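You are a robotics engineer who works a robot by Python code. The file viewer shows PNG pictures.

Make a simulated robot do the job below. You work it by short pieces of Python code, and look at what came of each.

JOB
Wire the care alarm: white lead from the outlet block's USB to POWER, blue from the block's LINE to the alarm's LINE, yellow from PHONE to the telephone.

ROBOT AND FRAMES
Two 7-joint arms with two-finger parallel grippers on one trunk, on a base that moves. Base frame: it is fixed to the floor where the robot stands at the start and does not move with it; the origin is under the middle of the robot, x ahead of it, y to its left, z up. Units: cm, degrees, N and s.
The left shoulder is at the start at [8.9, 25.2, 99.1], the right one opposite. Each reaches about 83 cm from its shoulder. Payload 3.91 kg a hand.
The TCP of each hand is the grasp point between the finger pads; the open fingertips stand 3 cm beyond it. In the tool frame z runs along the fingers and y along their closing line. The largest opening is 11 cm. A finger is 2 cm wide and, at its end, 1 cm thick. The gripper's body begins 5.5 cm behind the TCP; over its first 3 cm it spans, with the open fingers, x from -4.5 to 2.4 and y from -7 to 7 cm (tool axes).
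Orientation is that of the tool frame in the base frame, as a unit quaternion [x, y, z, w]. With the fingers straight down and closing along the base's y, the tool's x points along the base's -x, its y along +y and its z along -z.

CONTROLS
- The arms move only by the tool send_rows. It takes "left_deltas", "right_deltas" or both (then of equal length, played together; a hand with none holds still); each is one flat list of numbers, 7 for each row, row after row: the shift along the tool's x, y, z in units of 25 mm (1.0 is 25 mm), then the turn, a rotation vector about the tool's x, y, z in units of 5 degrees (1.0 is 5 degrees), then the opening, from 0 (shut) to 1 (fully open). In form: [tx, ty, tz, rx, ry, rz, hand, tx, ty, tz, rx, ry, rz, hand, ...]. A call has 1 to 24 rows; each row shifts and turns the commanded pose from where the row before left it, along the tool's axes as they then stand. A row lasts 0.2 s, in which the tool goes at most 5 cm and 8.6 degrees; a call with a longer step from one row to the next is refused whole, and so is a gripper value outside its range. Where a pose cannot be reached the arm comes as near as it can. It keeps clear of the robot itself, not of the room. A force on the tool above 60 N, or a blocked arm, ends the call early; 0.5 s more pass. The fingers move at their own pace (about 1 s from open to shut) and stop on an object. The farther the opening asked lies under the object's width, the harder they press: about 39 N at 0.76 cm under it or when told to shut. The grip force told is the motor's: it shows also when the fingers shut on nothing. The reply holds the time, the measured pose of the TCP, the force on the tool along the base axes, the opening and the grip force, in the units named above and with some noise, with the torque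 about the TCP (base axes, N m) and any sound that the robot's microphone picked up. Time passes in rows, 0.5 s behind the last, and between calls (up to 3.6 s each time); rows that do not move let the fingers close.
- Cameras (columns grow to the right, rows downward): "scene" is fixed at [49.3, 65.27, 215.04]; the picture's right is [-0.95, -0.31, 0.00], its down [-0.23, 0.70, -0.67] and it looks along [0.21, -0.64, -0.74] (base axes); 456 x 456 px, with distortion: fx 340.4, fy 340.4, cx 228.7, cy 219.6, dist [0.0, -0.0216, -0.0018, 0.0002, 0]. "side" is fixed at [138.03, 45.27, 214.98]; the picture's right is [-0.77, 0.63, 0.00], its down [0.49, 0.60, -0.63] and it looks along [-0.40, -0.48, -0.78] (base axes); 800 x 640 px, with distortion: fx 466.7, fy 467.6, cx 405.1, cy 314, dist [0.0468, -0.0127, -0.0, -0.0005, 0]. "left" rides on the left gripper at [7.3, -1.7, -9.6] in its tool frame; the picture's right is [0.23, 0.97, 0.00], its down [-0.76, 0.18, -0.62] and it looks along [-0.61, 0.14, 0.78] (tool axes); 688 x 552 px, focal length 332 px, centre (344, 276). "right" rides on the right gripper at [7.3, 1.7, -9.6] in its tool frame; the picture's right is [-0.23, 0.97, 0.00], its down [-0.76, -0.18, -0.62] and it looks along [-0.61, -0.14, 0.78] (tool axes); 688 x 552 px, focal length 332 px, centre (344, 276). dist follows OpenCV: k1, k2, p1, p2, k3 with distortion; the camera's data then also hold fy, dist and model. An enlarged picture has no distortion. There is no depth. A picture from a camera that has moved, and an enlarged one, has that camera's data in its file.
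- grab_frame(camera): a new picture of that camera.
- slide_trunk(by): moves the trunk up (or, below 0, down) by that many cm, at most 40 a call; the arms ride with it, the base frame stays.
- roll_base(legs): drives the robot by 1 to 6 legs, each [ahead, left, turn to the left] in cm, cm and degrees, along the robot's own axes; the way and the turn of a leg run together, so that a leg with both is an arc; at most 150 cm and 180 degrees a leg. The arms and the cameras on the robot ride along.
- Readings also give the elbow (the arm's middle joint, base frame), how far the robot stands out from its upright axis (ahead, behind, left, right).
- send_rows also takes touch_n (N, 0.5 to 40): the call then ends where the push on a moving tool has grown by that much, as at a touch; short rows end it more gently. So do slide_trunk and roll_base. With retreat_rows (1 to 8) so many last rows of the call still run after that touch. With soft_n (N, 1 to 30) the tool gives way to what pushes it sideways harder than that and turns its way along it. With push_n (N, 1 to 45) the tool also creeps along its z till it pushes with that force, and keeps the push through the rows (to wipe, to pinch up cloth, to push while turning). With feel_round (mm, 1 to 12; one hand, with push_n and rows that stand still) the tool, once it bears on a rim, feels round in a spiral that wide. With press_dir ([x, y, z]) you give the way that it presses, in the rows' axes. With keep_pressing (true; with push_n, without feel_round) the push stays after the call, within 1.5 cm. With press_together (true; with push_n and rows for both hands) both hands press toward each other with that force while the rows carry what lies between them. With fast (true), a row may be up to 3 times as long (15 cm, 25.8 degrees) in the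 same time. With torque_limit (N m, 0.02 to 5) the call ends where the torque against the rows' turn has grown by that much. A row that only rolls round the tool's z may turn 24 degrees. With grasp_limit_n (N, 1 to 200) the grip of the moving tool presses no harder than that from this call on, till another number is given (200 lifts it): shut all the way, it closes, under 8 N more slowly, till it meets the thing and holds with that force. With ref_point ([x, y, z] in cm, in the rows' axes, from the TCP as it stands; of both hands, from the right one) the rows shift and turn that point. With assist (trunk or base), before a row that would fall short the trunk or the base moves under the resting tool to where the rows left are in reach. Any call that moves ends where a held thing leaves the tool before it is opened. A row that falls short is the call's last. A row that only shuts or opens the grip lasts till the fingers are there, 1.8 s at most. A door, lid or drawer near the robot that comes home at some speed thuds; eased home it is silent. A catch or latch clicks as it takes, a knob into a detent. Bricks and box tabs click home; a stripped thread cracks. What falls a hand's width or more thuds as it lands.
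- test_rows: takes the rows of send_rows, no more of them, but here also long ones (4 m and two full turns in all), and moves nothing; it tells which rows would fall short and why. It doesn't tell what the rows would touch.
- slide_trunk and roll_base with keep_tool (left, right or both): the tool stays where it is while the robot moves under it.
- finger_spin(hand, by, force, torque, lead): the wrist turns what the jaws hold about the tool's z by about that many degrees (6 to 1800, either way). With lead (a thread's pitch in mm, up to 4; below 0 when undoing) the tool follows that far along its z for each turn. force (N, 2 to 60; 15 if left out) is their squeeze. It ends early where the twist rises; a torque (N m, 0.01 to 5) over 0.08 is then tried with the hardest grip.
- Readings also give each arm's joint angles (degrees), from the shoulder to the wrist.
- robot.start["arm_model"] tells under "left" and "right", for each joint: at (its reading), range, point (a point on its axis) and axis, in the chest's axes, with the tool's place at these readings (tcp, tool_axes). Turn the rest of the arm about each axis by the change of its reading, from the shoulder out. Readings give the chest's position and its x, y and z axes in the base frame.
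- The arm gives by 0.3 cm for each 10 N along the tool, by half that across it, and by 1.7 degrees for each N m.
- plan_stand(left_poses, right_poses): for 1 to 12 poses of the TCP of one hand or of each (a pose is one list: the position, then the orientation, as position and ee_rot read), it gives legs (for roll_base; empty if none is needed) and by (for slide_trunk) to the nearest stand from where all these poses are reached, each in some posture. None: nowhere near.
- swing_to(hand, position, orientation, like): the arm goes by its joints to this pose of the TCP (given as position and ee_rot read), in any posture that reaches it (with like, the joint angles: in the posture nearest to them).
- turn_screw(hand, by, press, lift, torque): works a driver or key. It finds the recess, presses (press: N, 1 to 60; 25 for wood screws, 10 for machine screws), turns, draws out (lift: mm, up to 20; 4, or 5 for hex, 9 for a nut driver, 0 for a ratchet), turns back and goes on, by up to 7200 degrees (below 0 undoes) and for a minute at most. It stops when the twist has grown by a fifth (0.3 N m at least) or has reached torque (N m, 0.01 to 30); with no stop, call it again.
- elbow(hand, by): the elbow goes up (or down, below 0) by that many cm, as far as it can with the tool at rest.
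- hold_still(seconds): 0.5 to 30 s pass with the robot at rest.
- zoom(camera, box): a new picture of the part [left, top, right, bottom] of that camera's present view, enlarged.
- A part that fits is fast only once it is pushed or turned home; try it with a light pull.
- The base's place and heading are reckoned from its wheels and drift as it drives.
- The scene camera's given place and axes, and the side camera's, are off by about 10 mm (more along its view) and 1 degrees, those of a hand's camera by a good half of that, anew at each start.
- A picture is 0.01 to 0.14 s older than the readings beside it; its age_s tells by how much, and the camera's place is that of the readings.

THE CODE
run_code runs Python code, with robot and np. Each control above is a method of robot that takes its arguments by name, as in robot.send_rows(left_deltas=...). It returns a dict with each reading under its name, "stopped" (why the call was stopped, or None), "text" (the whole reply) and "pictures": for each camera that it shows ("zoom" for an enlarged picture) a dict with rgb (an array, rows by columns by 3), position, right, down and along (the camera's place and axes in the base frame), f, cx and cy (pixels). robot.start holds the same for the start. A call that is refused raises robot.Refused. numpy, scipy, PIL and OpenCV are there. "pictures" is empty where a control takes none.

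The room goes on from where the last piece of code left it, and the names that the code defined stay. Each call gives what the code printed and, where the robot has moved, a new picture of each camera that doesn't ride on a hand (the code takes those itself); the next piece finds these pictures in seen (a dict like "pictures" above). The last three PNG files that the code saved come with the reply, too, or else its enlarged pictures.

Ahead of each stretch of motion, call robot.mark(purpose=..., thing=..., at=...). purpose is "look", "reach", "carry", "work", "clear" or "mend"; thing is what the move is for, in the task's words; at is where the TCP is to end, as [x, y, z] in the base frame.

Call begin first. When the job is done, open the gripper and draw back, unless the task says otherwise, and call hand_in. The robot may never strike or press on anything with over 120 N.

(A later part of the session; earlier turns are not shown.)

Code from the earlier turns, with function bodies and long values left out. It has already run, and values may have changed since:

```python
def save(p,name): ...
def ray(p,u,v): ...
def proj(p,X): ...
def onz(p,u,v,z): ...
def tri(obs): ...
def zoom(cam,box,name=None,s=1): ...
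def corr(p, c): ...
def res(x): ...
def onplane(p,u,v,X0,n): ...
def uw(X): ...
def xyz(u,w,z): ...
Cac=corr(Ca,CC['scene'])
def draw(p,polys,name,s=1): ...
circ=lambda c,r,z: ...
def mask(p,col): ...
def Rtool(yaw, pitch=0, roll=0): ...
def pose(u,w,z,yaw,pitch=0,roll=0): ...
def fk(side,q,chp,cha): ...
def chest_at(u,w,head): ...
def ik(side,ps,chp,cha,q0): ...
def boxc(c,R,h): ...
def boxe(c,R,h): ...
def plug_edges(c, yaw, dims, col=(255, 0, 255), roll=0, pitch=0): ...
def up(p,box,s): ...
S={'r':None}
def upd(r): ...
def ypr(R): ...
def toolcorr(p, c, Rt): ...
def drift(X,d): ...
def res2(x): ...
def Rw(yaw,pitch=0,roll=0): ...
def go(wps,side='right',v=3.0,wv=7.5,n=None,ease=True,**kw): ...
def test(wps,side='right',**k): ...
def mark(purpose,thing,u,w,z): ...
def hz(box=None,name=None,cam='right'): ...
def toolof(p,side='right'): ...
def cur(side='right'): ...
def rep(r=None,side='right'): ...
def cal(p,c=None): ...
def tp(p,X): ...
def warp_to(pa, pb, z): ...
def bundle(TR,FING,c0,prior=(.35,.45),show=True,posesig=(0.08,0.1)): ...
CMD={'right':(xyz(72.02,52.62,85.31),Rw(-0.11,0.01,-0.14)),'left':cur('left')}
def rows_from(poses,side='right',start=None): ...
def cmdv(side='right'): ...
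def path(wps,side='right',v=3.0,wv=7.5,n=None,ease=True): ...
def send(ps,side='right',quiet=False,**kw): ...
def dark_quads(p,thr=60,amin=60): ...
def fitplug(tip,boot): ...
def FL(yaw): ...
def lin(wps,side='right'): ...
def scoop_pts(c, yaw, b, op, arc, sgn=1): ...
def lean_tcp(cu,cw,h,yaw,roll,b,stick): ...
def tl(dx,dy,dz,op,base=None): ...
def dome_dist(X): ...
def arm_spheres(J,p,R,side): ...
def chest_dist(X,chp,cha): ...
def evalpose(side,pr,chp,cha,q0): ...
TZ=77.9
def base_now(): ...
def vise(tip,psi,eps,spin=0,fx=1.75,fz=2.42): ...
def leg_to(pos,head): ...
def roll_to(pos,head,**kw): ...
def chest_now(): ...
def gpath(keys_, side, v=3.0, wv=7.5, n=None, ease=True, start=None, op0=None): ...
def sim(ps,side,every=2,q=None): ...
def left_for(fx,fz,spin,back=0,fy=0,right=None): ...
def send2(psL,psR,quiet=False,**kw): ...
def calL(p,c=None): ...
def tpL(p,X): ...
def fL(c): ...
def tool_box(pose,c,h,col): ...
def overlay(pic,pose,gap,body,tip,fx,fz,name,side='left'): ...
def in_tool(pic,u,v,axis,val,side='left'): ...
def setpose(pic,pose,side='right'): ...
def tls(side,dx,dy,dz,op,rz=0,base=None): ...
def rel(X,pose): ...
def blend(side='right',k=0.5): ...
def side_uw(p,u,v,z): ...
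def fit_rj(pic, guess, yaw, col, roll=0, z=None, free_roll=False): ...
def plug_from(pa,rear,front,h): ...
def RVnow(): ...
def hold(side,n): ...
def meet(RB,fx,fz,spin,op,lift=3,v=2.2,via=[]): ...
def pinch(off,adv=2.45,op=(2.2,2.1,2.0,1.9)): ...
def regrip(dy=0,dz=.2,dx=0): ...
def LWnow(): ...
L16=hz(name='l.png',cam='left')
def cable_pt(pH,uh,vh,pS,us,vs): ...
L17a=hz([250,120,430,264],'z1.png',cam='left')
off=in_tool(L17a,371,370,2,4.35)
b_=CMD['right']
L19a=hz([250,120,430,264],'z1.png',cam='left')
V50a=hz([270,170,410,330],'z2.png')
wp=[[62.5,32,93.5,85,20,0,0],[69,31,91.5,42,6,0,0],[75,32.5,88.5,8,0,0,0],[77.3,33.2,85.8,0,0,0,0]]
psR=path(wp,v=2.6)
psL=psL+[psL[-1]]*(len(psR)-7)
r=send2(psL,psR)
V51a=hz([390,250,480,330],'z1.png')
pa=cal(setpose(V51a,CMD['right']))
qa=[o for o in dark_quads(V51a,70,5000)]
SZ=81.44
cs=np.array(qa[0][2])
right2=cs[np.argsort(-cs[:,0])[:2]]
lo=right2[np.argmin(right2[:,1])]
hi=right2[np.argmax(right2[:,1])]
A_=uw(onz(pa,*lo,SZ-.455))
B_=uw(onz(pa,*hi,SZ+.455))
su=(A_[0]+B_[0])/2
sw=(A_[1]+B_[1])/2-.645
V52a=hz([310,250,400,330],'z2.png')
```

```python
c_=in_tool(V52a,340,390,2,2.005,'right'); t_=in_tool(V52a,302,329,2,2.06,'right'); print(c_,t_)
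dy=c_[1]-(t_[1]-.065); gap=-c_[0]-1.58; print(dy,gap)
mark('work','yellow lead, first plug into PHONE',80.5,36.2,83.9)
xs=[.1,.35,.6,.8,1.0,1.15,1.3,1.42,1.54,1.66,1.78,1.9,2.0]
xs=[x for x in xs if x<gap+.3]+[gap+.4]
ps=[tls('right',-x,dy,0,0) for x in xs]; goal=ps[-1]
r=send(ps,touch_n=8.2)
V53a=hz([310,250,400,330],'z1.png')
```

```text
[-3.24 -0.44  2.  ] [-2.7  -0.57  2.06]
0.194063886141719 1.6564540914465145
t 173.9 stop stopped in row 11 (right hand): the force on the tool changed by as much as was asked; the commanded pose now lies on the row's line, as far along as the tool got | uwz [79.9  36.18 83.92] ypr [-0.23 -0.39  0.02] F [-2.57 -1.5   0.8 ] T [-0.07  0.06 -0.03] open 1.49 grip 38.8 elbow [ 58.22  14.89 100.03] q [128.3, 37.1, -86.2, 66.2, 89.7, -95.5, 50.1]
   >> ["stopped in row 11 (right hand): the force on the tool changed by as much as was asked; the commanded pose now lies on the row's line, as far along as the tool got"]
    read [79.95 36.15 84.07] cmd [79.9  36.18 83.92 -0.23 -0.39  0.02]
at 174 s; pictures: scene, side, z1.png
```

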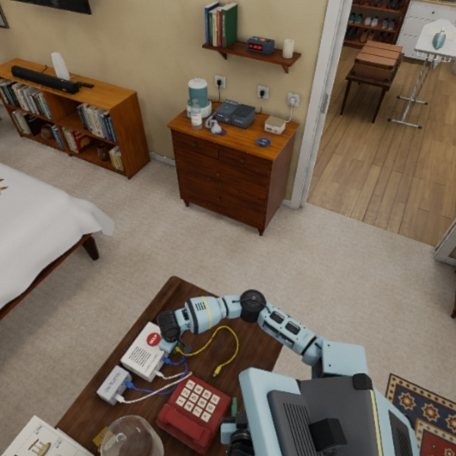

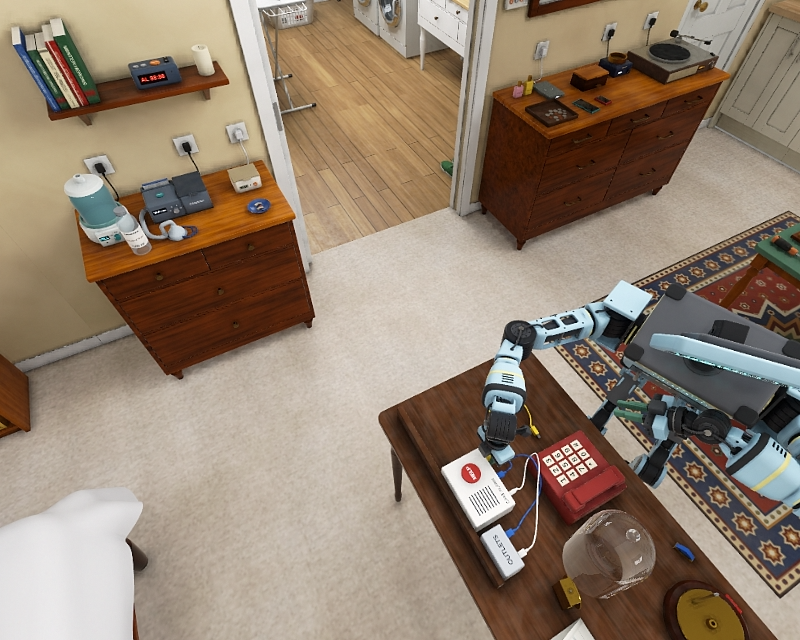

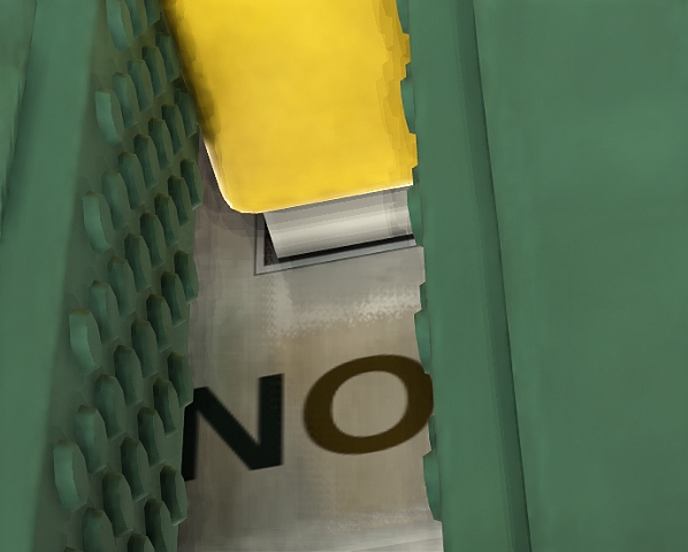

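```python
ps=[tls('right',-x,0,-.02,0) for x in (.2,.35,.5,.62,.74,.86,.95)]
r=send(ps,touch_n=20)
V54a=hz([310,250,400,330],'z1.png')
if 'snap' in r['text']:
    back=abs(uw(r['right_contact_force'])[0])*0.034+0.12
    ps=[tls('right',back*k,0,0,0) for k in (.45,.8,1)]
    r=send(ps+[ps[-1]]*2)
    V55a=hz([310,250,400,330],'z2.png')
Sk=zoom('side',[500,400,570,456],'z3.png')
```

```text
t 175.5 stop None | uwz [80.53 36.17 84.02] ypr [-0.67 -0.72 -0.13] F [-13.23  -0.54   0.1 ] T [-0.06  0.27  0.01] open 1.49 grip 39.5 elbow [ 58.2   15.19 100.47] q [128.2, 35.9, -86.1, 63.3, 89.6, -95.7, 48.8]
   >> ['heard: snap']
    read [80.49 36.15 84.05] cmd [80.85 36.18 83.93 -0.23 -0.39  0.02]
t 176.6 stop None | uwz [80.54 36.05 83.91] ypr [-0.72  0.21  0.17] F [ 1.55 -2.86  1.4 ] T [-0.07 -0.03 -0.01] open 1.49 grip 38.5 elbow [ 57.99  14.9  100.04] q [128.1, 36.7, -85.9, 65.1, 89.1, -95.1, 49.9]
    read [80.45 36.16 84.02] cmd [80.28 36.18 83.94 -0.23 -0.39  0.02]
at 177 s; pictures: scene, side, z1.png, z2.png, z3.png
```

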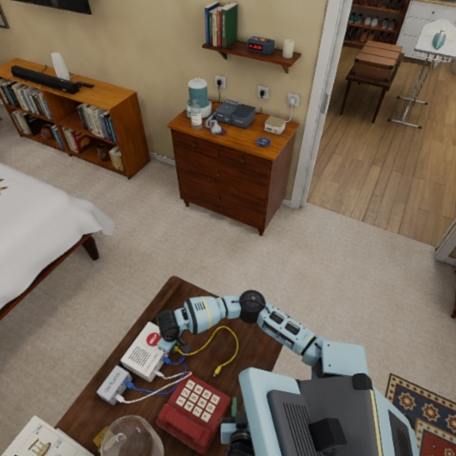

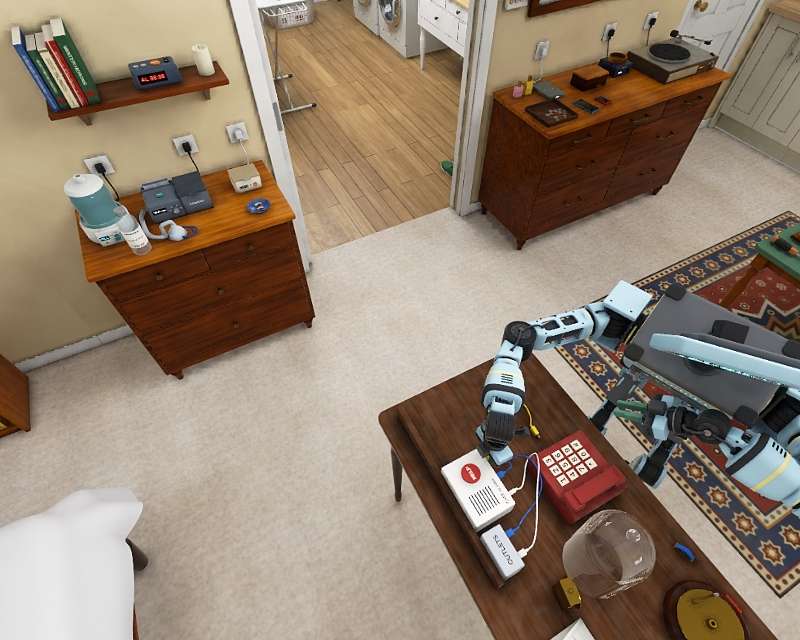

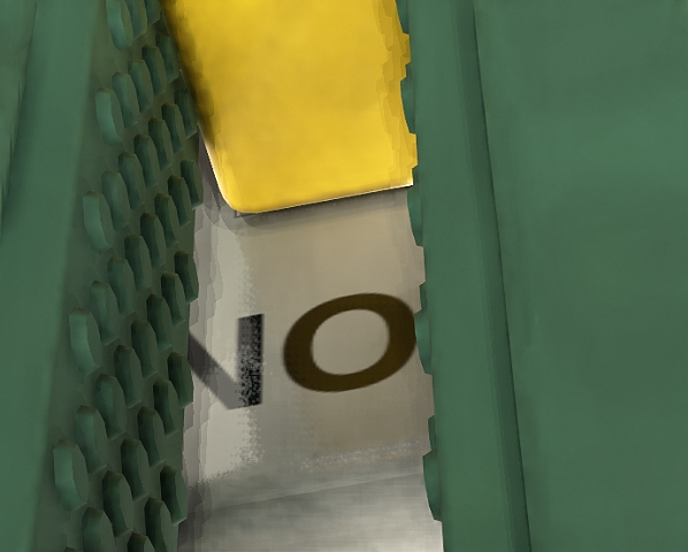

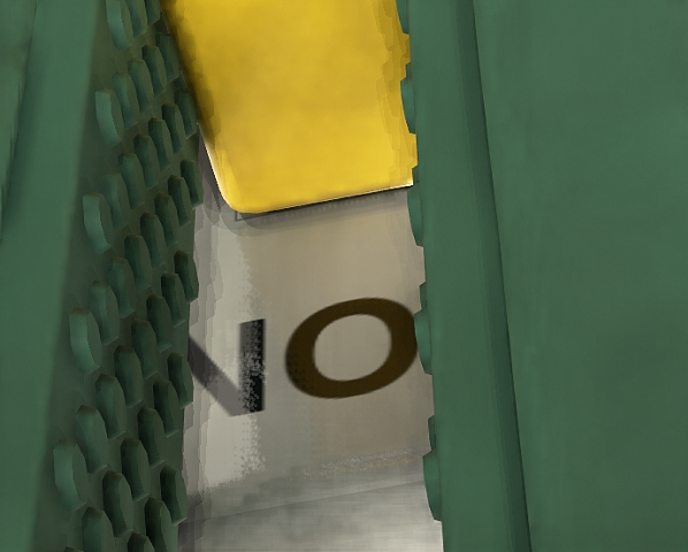

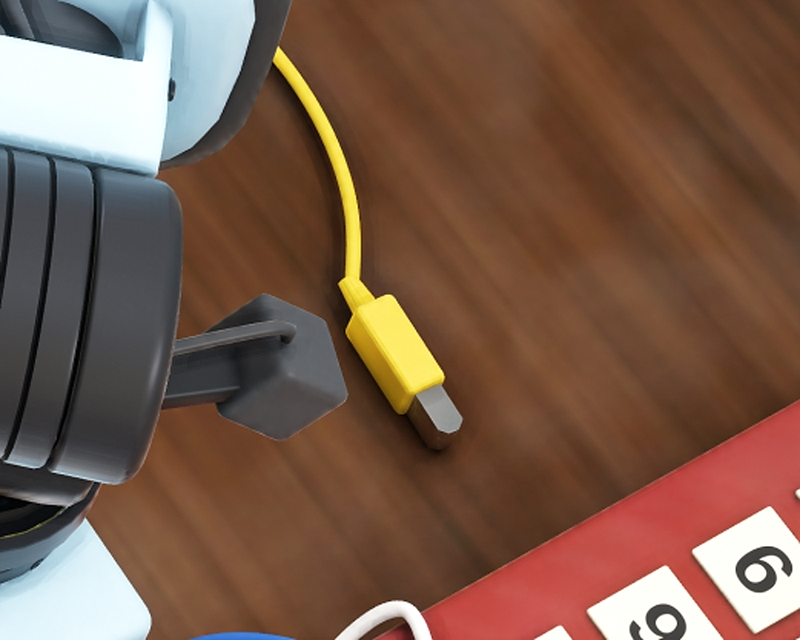

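```python
a_=side_uw(Sk,349,280,78.7)+[.45,-.5,0]; b_=side_uw(Sk,452,433,79.3)+[.45,-.5,0]; d=(b_-a_)[:2]; d/=np.linalg.norm(d); yw=np.degrees(np.arctan2(d[1],d[0])); g=a_[:2]+d*1.95; print(a_,b_,yw,g)
# yellow lead length from the first picture
tr_=[(371,527),(400,510),(425,478),(440,440),(448,390),(448,350),(445,270),(447,210),(458,150),(480,115),(515,104),(550,114),(572,155),(580,220),(576,290),(560,370),(540,435),(510,495),(465,542)]
Q=np.array([onz(Cac,u,v,79.7) for u,v in tr_]); print('yellow length',np.linalg.norm(np.diff(Q,axis=0),axis=1).sum())
mark('clear','yellow lead, first plug',80,35.5,89)
send([tls('right',-.15,-.04,0,2.6)],quiet=True)
mark('reach','yellow lead, second plug',g[0],g[1],81.15)
wp=[[80.3,36,86.8,0,0,0,2.6],[77.5,34.5,90,14,0,0,2.6],[69,33.5,89.5,56,0,0,2.6],[g[0],g[1],86,yw,0,0,2.6]]
go(wp,v=3,wv=8)
V56=hz(name='r.png'); V56a=hz([270,120,420,260],'z1.png'); Sg=zoom('side',[450,370,610,570],'z2.png')
```

```text
[61.79 32.56 78.7 ] [62.37 37.6  79.3 ] 83.44253741506137 [62.01 34.5 ]
yellow length 44.633374576146146
t 180.6 stop None | uwz [62.04 34.75 85.79] ypr [83.39 -0.05 -0.39] F [0.47 0.19 0.1 ] T [-0.03 -0.01 -0.01] open 2.57 grip 0.1 elbow [54.31  5.34 99.81] q [127.7, 54.6, -81.2, 115.0, 94.7, -98.6, -1.8]
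    read [62.19 34.71 85.78] cmd [62.01 34.5  86.   83.44 -0.    0.  ]
at 181 s; pictures: scene, side, r.png, z1.png, z2.png
```

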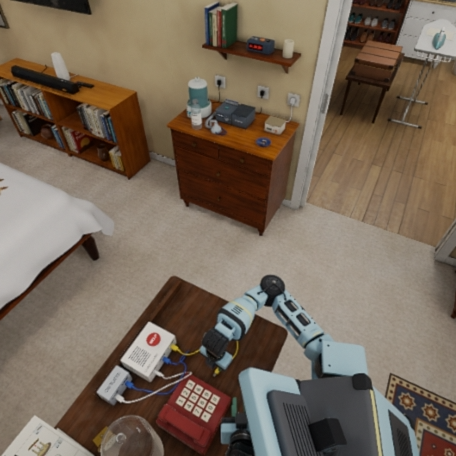

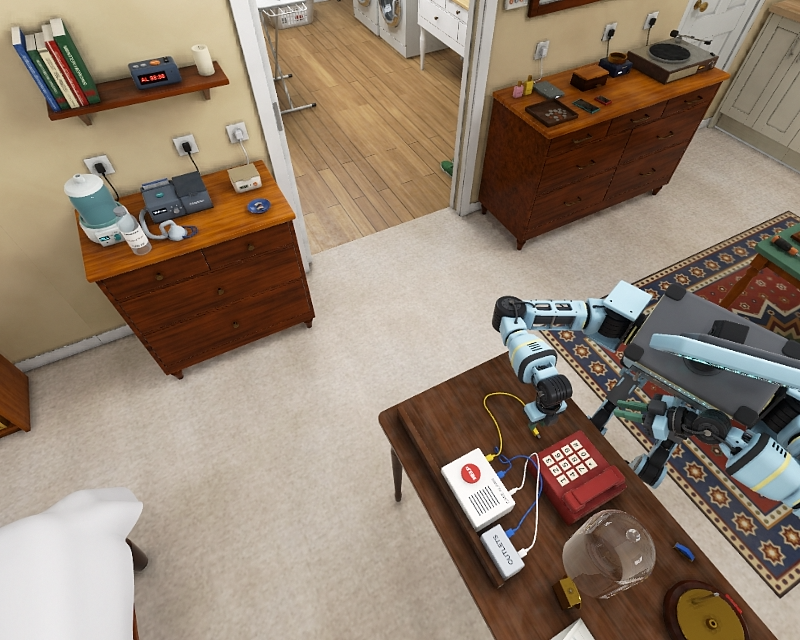

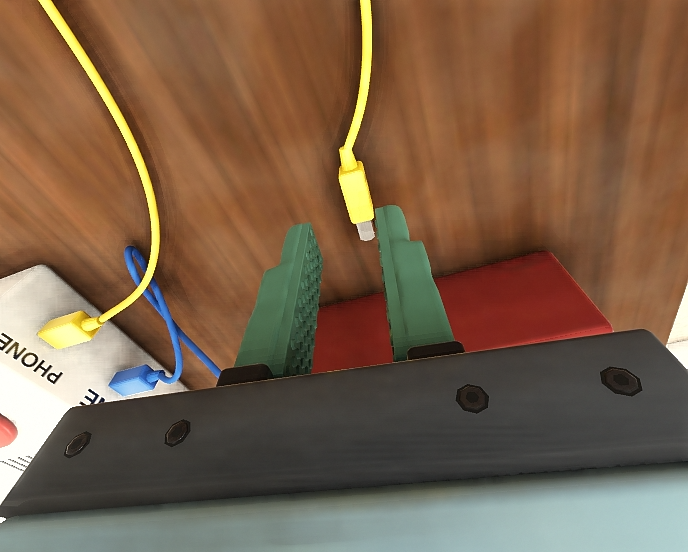

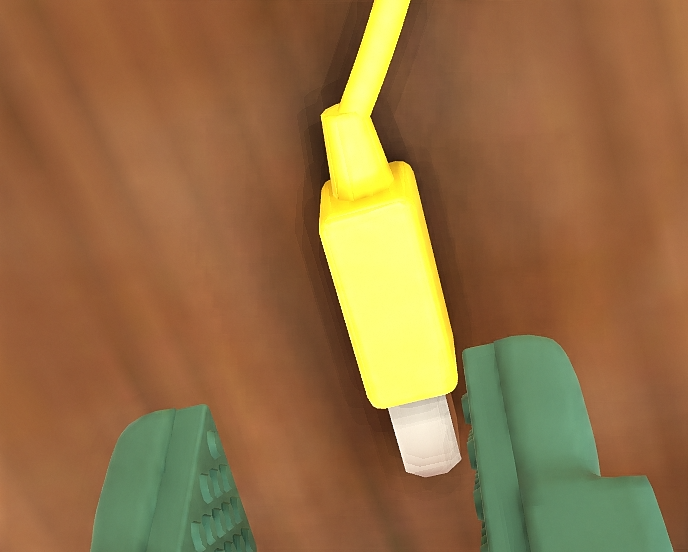

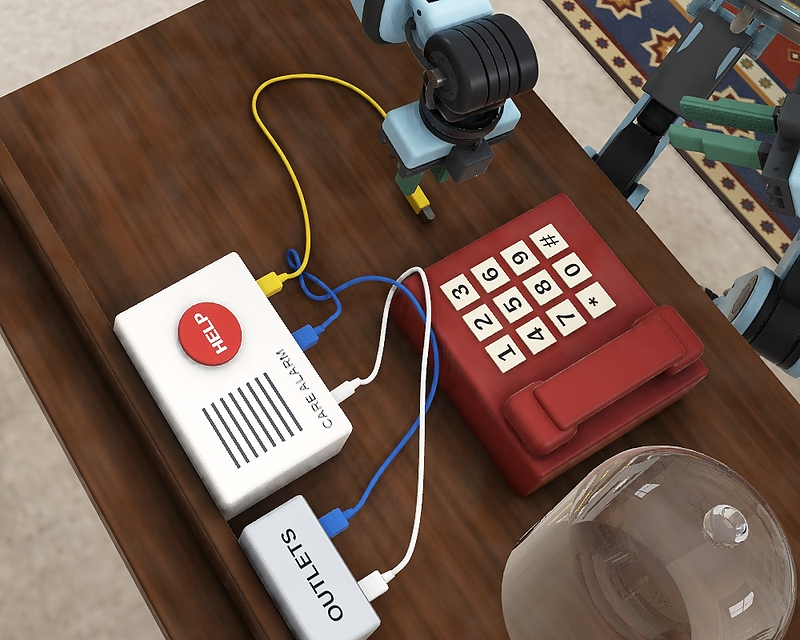

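```python
blend('right',.6); print(cmdv())
pa=cal(setpose(V56a,CMD['right']))
g,yw=plug_from(pa,(364,215),(414,401),1.5)
print('phone socket by left cam',[uw(onz(calL(L16),519,311,z)) for z in (81,81.4,81.8)])
pf=cal(setpose(V56,CMD['right'])); print('phone front right bottom',uw(onz(pf,546,252,TZ)),'top',uw(onz(pf,612,328,84.3)))
Sgc=lambda u,v,z: side_uw(Sg,u,v,z)+[.45,-.5,0]
print('handset bar',[Sgc(u,v,88.4) for u,v in[(535,385),(563,432),(657,316),(686,358)]],'phone corners',[Sgc(u,v,84.5) for u,v in[(408,272),(566,195),(707,368),(530,482)]])
RB=RVnow()
def both_gap(qL_,qR_):
    chp,cha=chest_now(); out=[]
    for s_,q_ in (('left',qL_),('right',qR_)):
        p_,R_,J=fk(s_,q_,chp,cha); out.append(arm_spheres(J,p_,R_,s_))
    (A,ra),(B,rb)=out; D=np.linalg.norm(A[:,None]-B[None],axis=-1)-ra[:,None]-rb[None]; i,j=np.unravel_index(D.argmin(),D.shape); return round(D.min(),1),int(i),int(j)
pL,RL=left_for(1.75,2.47,180,2.5,right=RB)
psL=gpath([(pL,RL,1.9)],'left',n=7)+[left_for(1.75,2.47,180+a,0,right=RB)+(.1,) for a in (0,22,45,68,90)]+[left_for(1.75,2.47,270,2.5,right=RB)+(.2,)]
qL_=sim(psL,'left',3)
print(robot.test_rows(left_deltas=rows_from(psL,'left'))['text'])
ps2=gpath([(xyz(53,49,99),Rw(-115,15,30),1),(xyz(62.5,57.3,96),Rw(-90),0),(xyz(62.5,57.3,91.4),Rw(-90),0)],'left',start=psL[-1][:2],op0=2.2)
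qL_=sim(ps2,'left',3,q=qL_)
print(robot.test_rows(left_deltas=rows_from([psL[6],psL[7],psL[9],psL[11],psL[12]]+ps2,'left'))['text'])
chp,cha=chest_now()
for u in (48,49.3,51):
    qR_,txt=evalpose('right',(xyz(u,51,83.8),Rw(0)),chp,cha,S['r']['right_joint angles']); print(txt,both_gap(qL_,qR_))
```

```text
[62.07 34.64 85.87 83.44 -0.    0.  ]
rear [61.51 33.57 79.4 ] front [61.76 36.2  79.4 ] len 2.6455068813087164 yaw 84.71705883314537 grip [61.61 34.57]
phone socket by left cam [array([52.42, 50.79, 81.  ]), array([52.15, 50.78, 81.4 ]), array([51.88, 50.78, 81.8 ])]
phone front right bottom [52.08 42.94 77.9 ] top [52.04 42.82 84.3 ]
handset bar [array([68.35, 55.45, 88.4 ]), array([68.85, 59.46, 88.4 ]), array([55.22, 55.81, 88.4 ]), array([55.61, 59.65, 88.4 ])] phone corners [array([69.93, 41.86, 84.5 ]), array([52.36, 42.78, 84.5 ]), array([52.38, 60.8 , 84.5 ]), array([72.12, 60.91, 84.5 ])]
0 [46.8 46.6 99.9] err 0.0 q [143.  28. -86. 127.  81. -35.  33.] elbow [ 31.  91. 108.] wrist [ 39.  61. 109.] dome 19.6 chest 6.0 low 93.2
3 [48.7 42.6 97.5] err 0.0 q [140.  19. -88. 123.  72. -35.  39.] elbow [ 34.  87. 107.] wrist [ 41.  57. 107.] dome 19.2 chest 6.4 low 93.2
6 [50.4 39.1 95.3] err 0.0 q [137.  13. -89. 117.  65. -36.  42.] elbow [ 36.  84. 105.] wrist [ 42.  54. 105.] dome 17.6 chest 6.8 low 91.4
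9 [51.4 37.2 94. ] err 0.0 q [ 148.    8. -101.  114.   59.  -23.   12.] elbow [ 36.  81. 111.] wrist [ 44.  52. 104.] dome 18.0 chest 6.7 low 91.0
12 [50.4 39.1 95.3] err 0.0 q [ 162.    8. -111.  117.   44.  -12.  -10.] elbow [ 33.  80. 118.] wrist [ 42.  54. 105.] dome 17.0 chest 5.9 low 92.7
every row is in reach
0 [50.4 40.3 96. ] err 0.0 q [ 168.    8. -115.  118.   50.   -9.   -8.] elbow [ 31.  79. 120.] wrist [ 42.  54. 106.] dome 16.5 chest 5.9 low 93.2
3 [51.1 44.6 98.1] err 0.0 q [ 166.   14. -106.  114.  104.  -27.  -51.] elbow [ 30.  83. 119.] wrist [ 43.  56. 111.] dome 14.8 chest 8.4 low 93.2
6 [53.1 49.1 99. ] err 0.0 q [ 165.   15. -104.  105.  120.  -47.  -55.] elbow [ 30.  83. 119.] wrist [ 47.  57. 115.] dome 12.9 chest 11.7 low 93.2
9 [58.2 54.1 98.3] err 0.0 q [ 164.    8. -109.   86.  127.  -66.  -56.] elbow [ 32.  80. 119.] wrist [ 54.  58. 116.] dome 8.8 chest 14.5 low 93.2
12 [62.4 57.2 96.4] err 0.0 q [ 159.   -3. -114.   63.  131.  -83.  -56.] elbow [ 36.  74. 116.] wrist [ 62.  58. 115.] dome 5.4 chest 11.7 low 93.2
15 [62.5 57.3 91.4] err 0.0 q [ 156.   -4. -117.   65.  129.  -80.  -53.] elbow [ 37.  74. 114.] wrist [ 62.  57. 110.] dome 3.1 chest 11.4 low 91.2
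every row is in reach
err 0.0 q [129.  24. -86. 119.  95. -93. 116.] elbow [ 59.  22. 101.] wrist [ 48.  51. 103.] dome 17.6 chest 10.0 low 83.6 (np.float64(2.4), 11, 13)
err 0.0 q [129.  25. -86. 117.  94. -94. 113.] elbow [ 59.  22. 101.] wrist [ 49.  51. 103.] dome 16.6 chest 10.7 low 83.6 (np.float64(1.9), 11, 13)
err 0.0 q [128.  26. -86. 115.  94. -94. 110.] elbow [ 59.  21. 100.] wrist [ 51.  51. 103.] dome 15.3 chest 11.6 low 83.6 (np.float64(1.3), 11, 13)
at 181 s; pictures: scene, side
```

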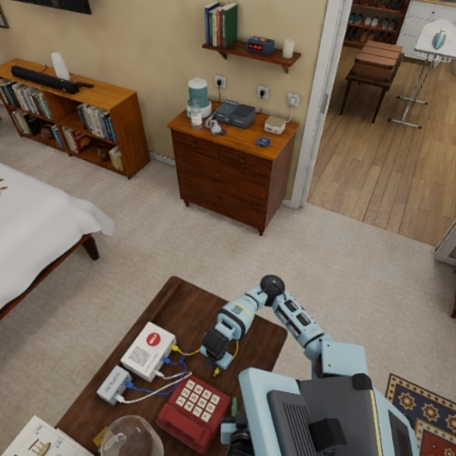

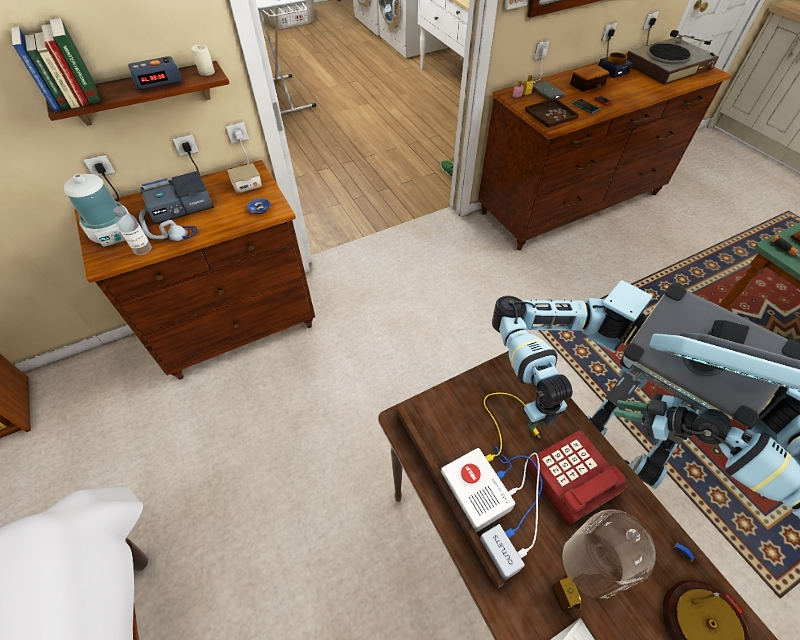

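```python
yw=84.5
r=go([[g[0],g[1],82.6,yw,0,0,2.4],[g[0],g[1],81.15,yw,0,0,2.3]],v=1.5)
r=send(lin([[g[0],g[1],81.15,yw,0,0,0]]),quiet=True,grasp_limit_n=200); rep(r)
V57a=hz([270,170,410,330])
overlay(V57a,toolof(V57a),1.12,(2.6,1.2,1.55),(1.3,.8,1.16),1.6,2.47,'z3.png','right')
assert 1.0<r['right_opening']<1.25
RB=RVnow()
mark('carry','yellow lead, second plug: to the left hand',*uw(RB[0]))
blend('left',.5)
psL,psR=meet(RB,1.75,2.47,180,1.9,lift=2.5,v=2.0)
r=send2(psL,psR)
L20a=hz([250,120,430,264],'z1.png',cam='left')
overlay(setpose(L20a,CMD['left'],'left'),CMD['right'],1.13,(2.6,1.2,1.55),(1.3,.8,1.16),1.57,2.47,'z2.png')
```

```text
t 181.8 stop None | uwz [61.56 34.68 81.08] ypr [84.12 -0.09 -0.51] F [-0.47  0.32  0.6 ] T [ 0.02 -0.03  0.04] open 2.36 grip 0.0 elbow [54.29  4.83 98.2 ] q [123.5, 55.5, -84.7, 117.1, 89.5, -93.4, -1.8]
    read [61.67 34.78 81.2 ] cmd [61.61 34.57 81.15 84.5  -0.    0.  ]
t 182.3 stop None | uwz [61.56 34.68 81.08] ypr [84.11 -0.08 -0.51] F [-0.96  0.23  0.3 ] T [0.01 0.02 0.03] open 1.14 grip 38.9 elbow [54.29  4.83 98.2 ] q [123.4, 55.5, -84.7, 117.1, 89.5, -93.3, -1.8]
t 185.3 stop None | uwz [50.28 39.06 95.24] ypr [-61.76  59.87   0.09] F [0.91 0.58 0.2 ] T [-0.03  0.01  0.  ] open 1.92 grip 0.1 elbow [ 36.66  83.92 105.11] q [136.6, 12.4, -88.8, 117.5, 65.8, -35.7, 41.3]
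    read [50.21 39.1  95.4 ] cmd [ 50.37  39.12  95.29 -61.4   60.    -0.  ]
t 185.3 stop None | uwz [53.81 32.73 93.81] ypr [118.35  29.62  -0.46] F [0.18 0.14 0.3 ] T [ 0.01 -0.03  0.02] open 1.14 grip 38.9 elbow [48.37 -2.88 99.9 ] q [125.9, 72.2, -67.7, 125.0, 122.4, -85.3, -40.6]
    read [53.88 32.68 93.76] cmd [ 53.96  32.53  93.8  118.6   30.     0.  ]
at 185 s; pictures: scene, side, z3.png, z1.png, z2.png
```

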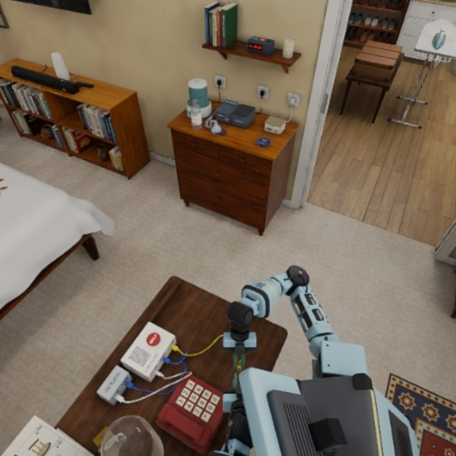

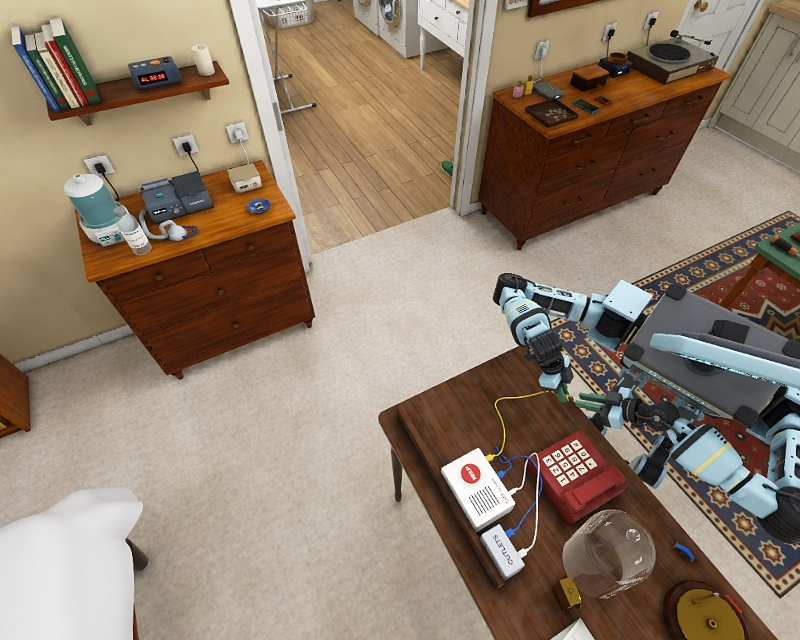

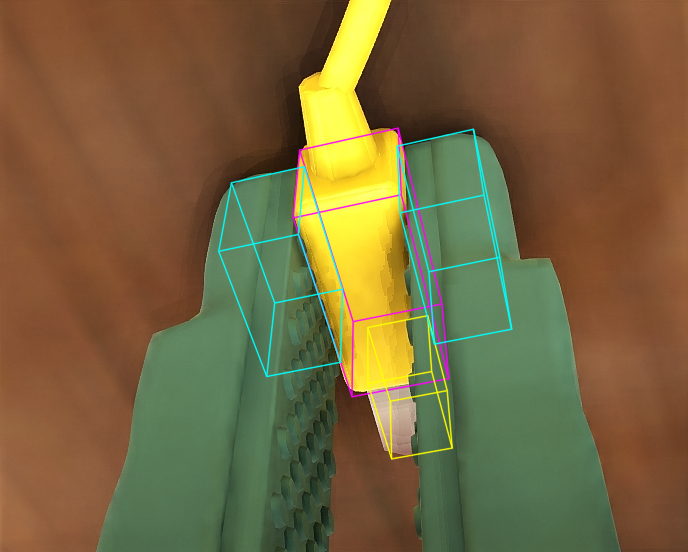

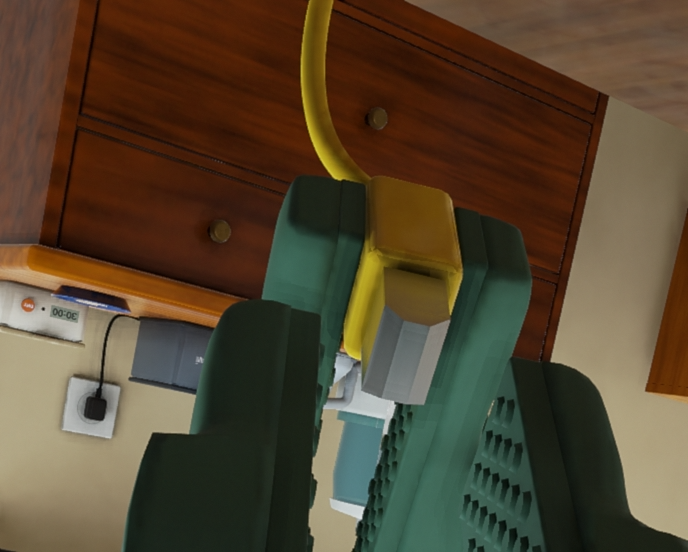

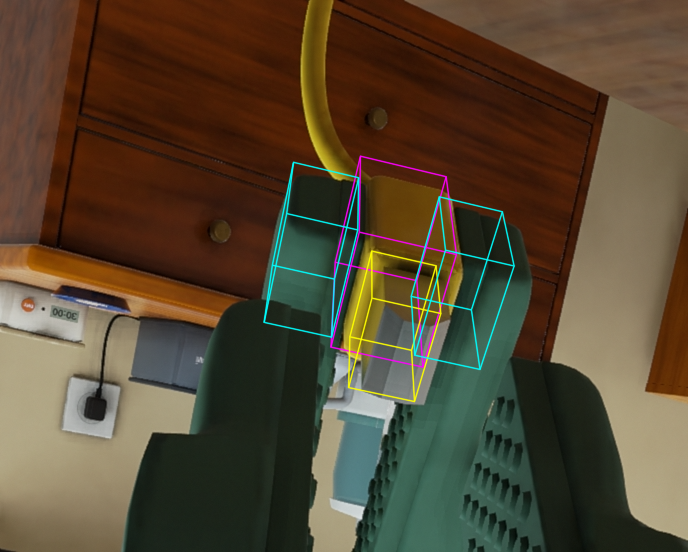

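```python
import inspect
from PIL import Image
Image.fromarray(L20a['rgb']).save('z1.png')
print(in_tool(L20a,406,358,2,4.35))
```

```text
[-0.04  0.16  4.35]
at 185 s; pictures: z1.png
```

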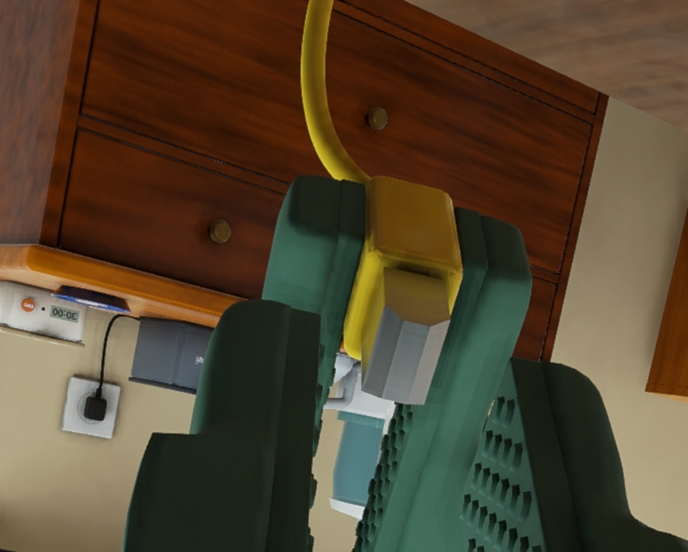

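```python
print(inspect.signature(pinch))
off=in_tool(L20a,406,358,2,4.35)
p=tls('left',off[0],off[1],2.45,0)[0]
robot.mark(purpose='reach',thing='yellow plug: left hand pinches its tip to turn it',at=[round(float(v),1) for v in p])
r=pinch(off,op=(1.9,1.8,1.7,1.6))
L20b=hz([220,200,480,420],'z1.png','left')
```

```text
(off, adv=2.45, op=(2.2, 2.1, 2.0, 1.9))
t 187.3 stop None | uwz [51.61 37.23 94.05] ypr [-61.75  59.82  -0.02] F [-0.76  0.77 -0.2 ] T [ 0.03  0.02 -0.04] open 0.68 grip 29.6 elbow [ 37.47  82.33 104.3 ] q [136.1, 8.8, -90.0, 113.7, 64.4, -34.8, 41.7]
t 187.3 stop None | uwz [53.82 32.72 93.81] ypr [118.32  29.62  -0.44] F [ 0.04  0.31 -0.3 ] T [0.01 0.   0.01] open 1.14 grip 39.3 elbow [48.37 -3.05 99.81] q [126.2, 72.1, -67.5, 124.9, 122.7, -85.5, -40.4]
at 187 s; pictures: scene, side, z1.png
```

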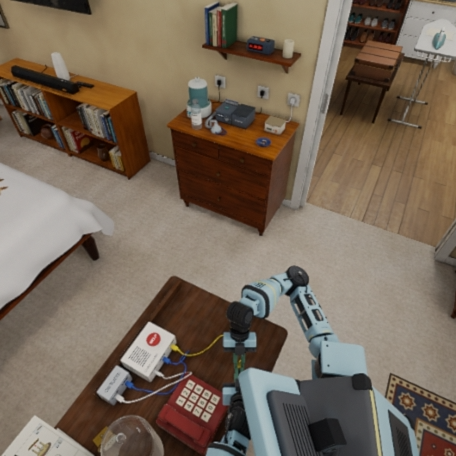

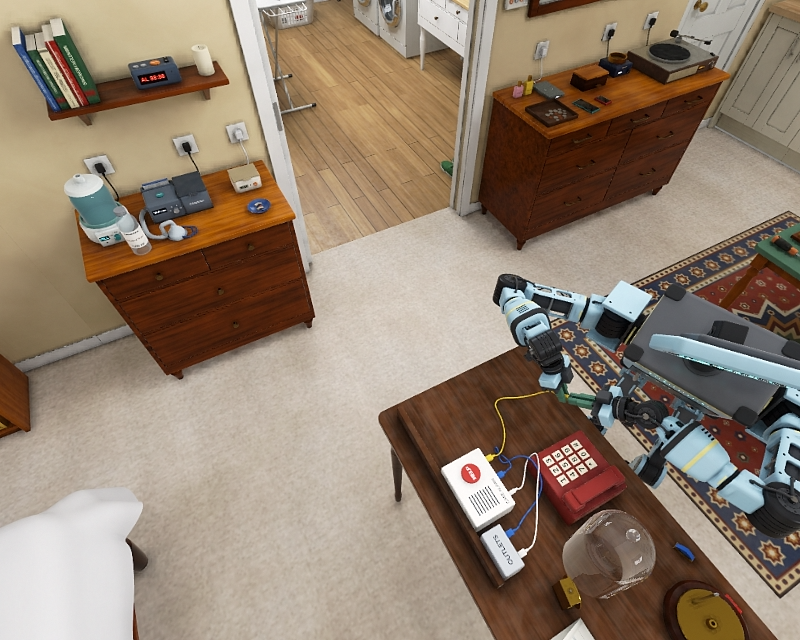

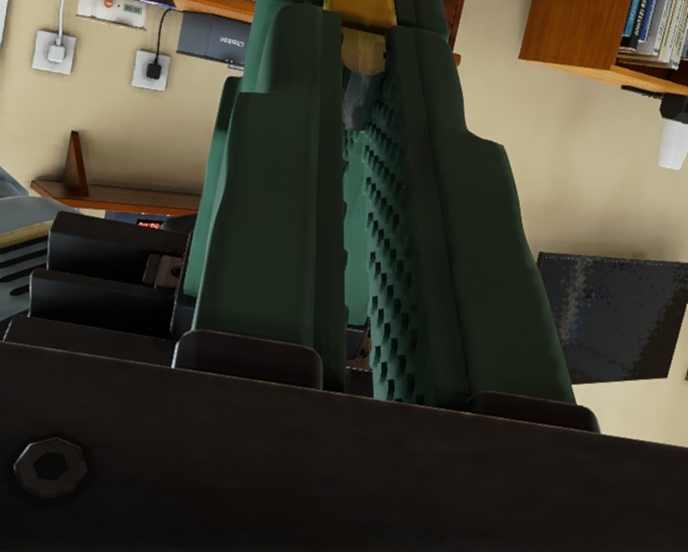

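```python
robot.mark(purpose='work',thing='yellow plug: turn it flat between the hands',at=[round(float(v),1) for v in CMD['left'][0]])
send([tls('right',0,0,0,2.9)],quiet=True)
r=send([tls('left',0,0,0,0,rz=a) for a in (14,36,58,78,90)],'left')
V=hz([260,150,430,300]); overlay(V,toolof(V),2.9,(2.6,1.55,1.2),(1.3,1.16,.8),1.57,2.47,'z2.png','right')
save(V,'z1.png')
```

```text
t 189.4 stop None | uwz [51.59 37.21 94.26] ypr [-152.08   -0.53   59.67] F [ 0.69  0.64 -1.1 ] T [0. 0. 0.] open 0.68 grip 29.0 elbow [ 34.15  78.56 115.91] q [158.7, 4.8, -109.6, 113.8, 47.7, -14.1, -14.9]
    read [51.43 37.34 94.17] cmd [  51.53   37.32   94.09 -151.4     0.     60.  ]
at 189 s; pictures: scene, side, z2.png, z1.png
```

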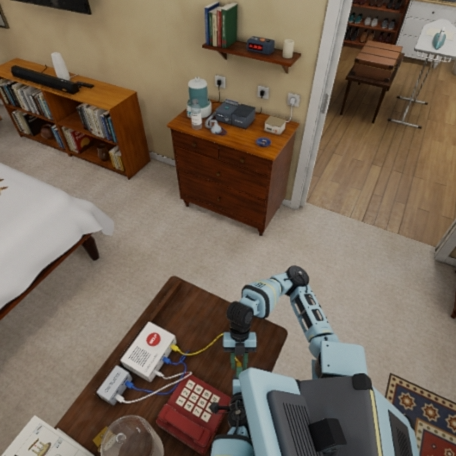

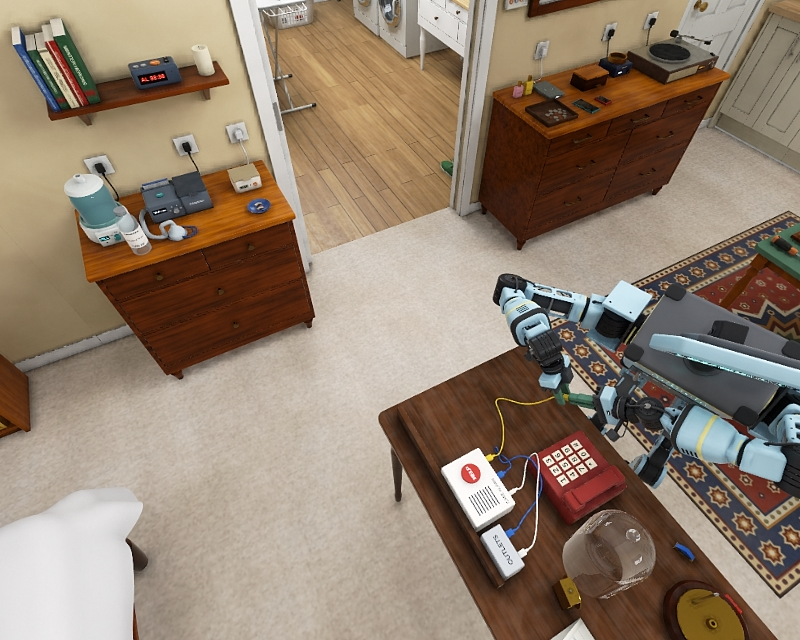

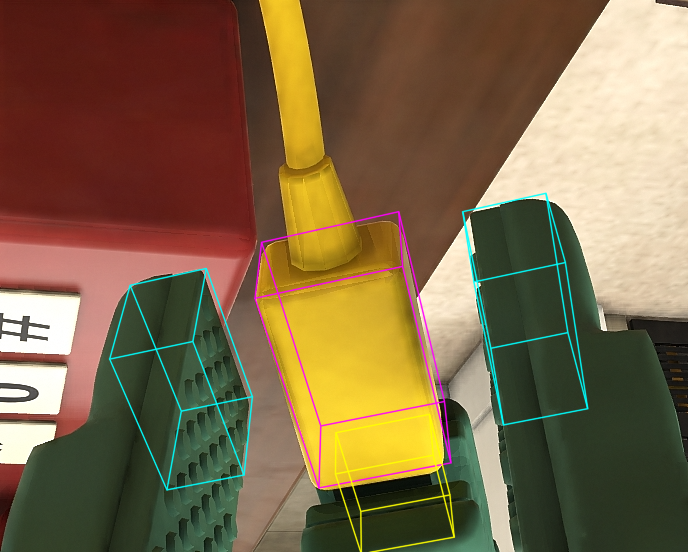

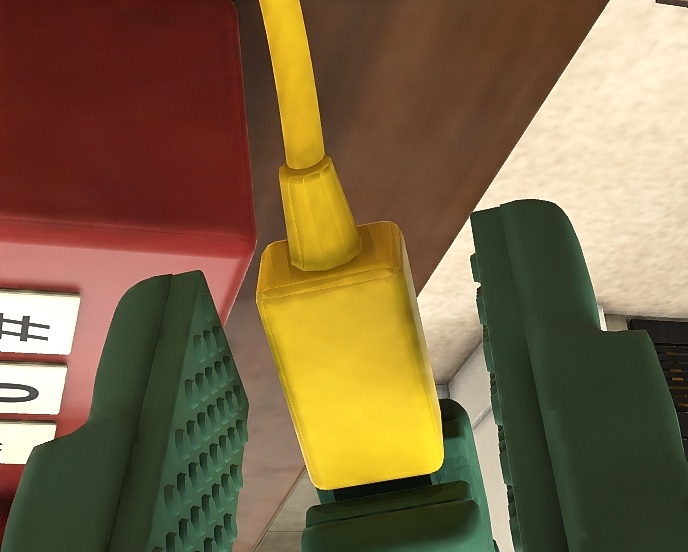

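```python
robot.mark(purpose='reach',thing='yellow plug: right hand grips its body',at=[round(float(v),1) for v in tls('right',0,-.03,.2,0)[0]])
regrip(-0.03,.2,0)
V=hz([270,170,410,330]); overlay(V,toolof(V),1.47,(2.6,1.55,1.2),(1.3,1.16,.8),1.57,2.32,'z2.png','right')
save(V,'z1.png'); print(cmdv('left'),cmdv('right'))
```

```text
t 190.5 stop None | uwz [53.86 32.72 93.56] ypr [118.3   29.72  -0.41] F [ 0.88  0.17 -0.9 ] T [-0.01 -0.   -0.03] open 1.47 grip 39.2 elbow [48.48 -3.11 99.91] q [126.0, 72.2, -67.6, 125.0, 122.5, -85.3, -40.5]
t 190.5 stop None | uwz [51.49 37.25 94.16] ypr [-151.39    0.13   59.87] F [-0.87 -0.77  0.4 ] T [-0.04 -0.01 -0.01] open 0.68 grip 28.9 elbow [ 34.15  78.56 115.91] q [158.7, 4.8, -109.5, 113.8, 47.8, -14.2, -14.7]
[  50.5    39.22   95.34 -151.4     0.     60.  ] [ 53.94  32.63  93.63 118.6   30.     0.  ]
at 192 s; pictures: scene, side, z2.png, z1.png
```

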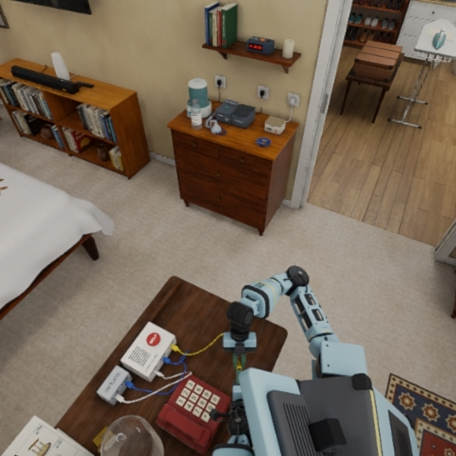

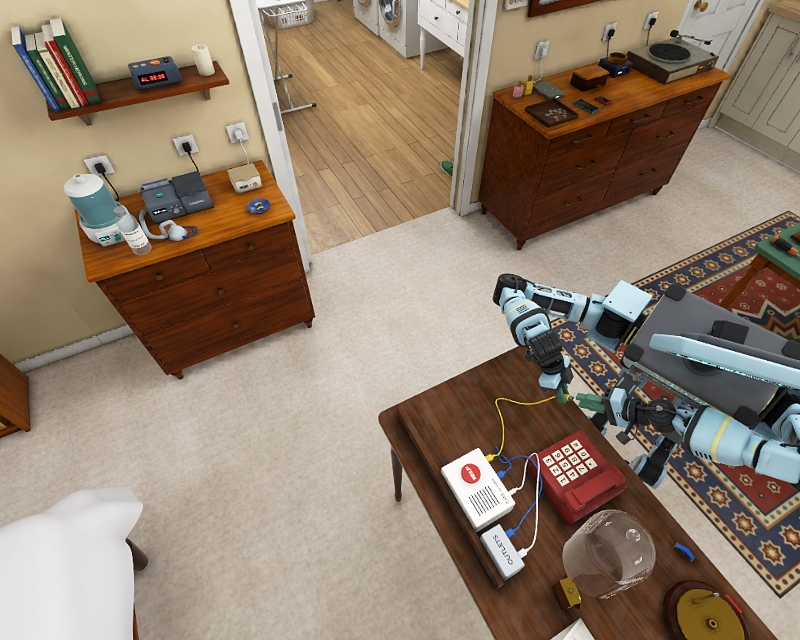

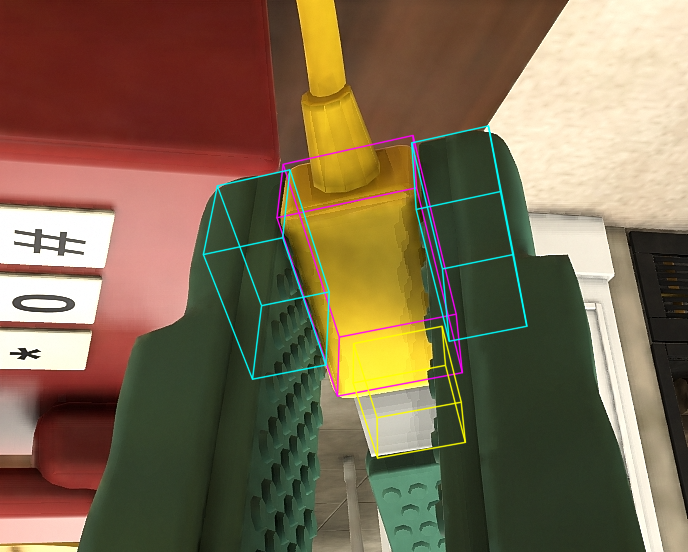

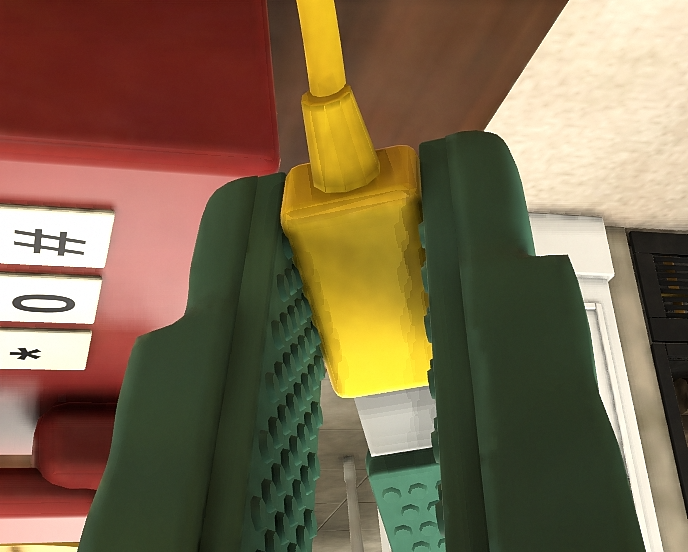

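```python
SA=zoom('side',[430,380,670,572],'z1.png')
SB=zoom('scene',[100,310,260,456],'z2.png')
V=hz(None,'z3.png')
print(S['r']['text'])
```

```text
time: 192.1
left_position: [56.78, 29.45, 95.55]
left_ee_rot: [0.856, 0.136, 0.078, 0.492]
left_contact_force: [-0.1, -0.8, -0.1]
left_ft_torque: [0.02, 0.0, -0.05]
left_opening: 2.16
left_gripper_force: 0.1
left_joint angles: [161.7, 8.6, -110.2, 117.3, 49.0, -12.8, -14.9]
left_elbow: [47.2, 72.99, 117.57]
right_position: [59.05, 22.2, 93.6]
right_ee_rot: [0.781, -0.57, -0.205, -0.153]
right_contact_force: [0.1, -0.2, -0.7]
right_ft_torque: [-0.01, 0.02, -0.05]
right_opening: 1.47
right_gripper_force: 39.2
right_joint angles: [126.0, 72.2, -67.6, 125.0, 122.5, -85.4, -40.6]
right_elbow: [47.08, -11.97, 99.91]
left joints allow a turn about the tool's z of: [210.0, -260.0]
trunk travel left (down, up): [-24.9, 26.5]
robot x, y, heading: [15.26, 39.37, 9.9]
stands out: [47.3, 32.1, 34.6, 63.2]
chest position: [22.82, 40.78, 100.18]
chest axes: [[0.7935, 0.1404, -0.5922], [-0.1743, 0.9847, -0.0001], [0.5831, 0.1033, 0.8058]]
at 192 s; pictures: z1.png, z2.png, z3.png
```

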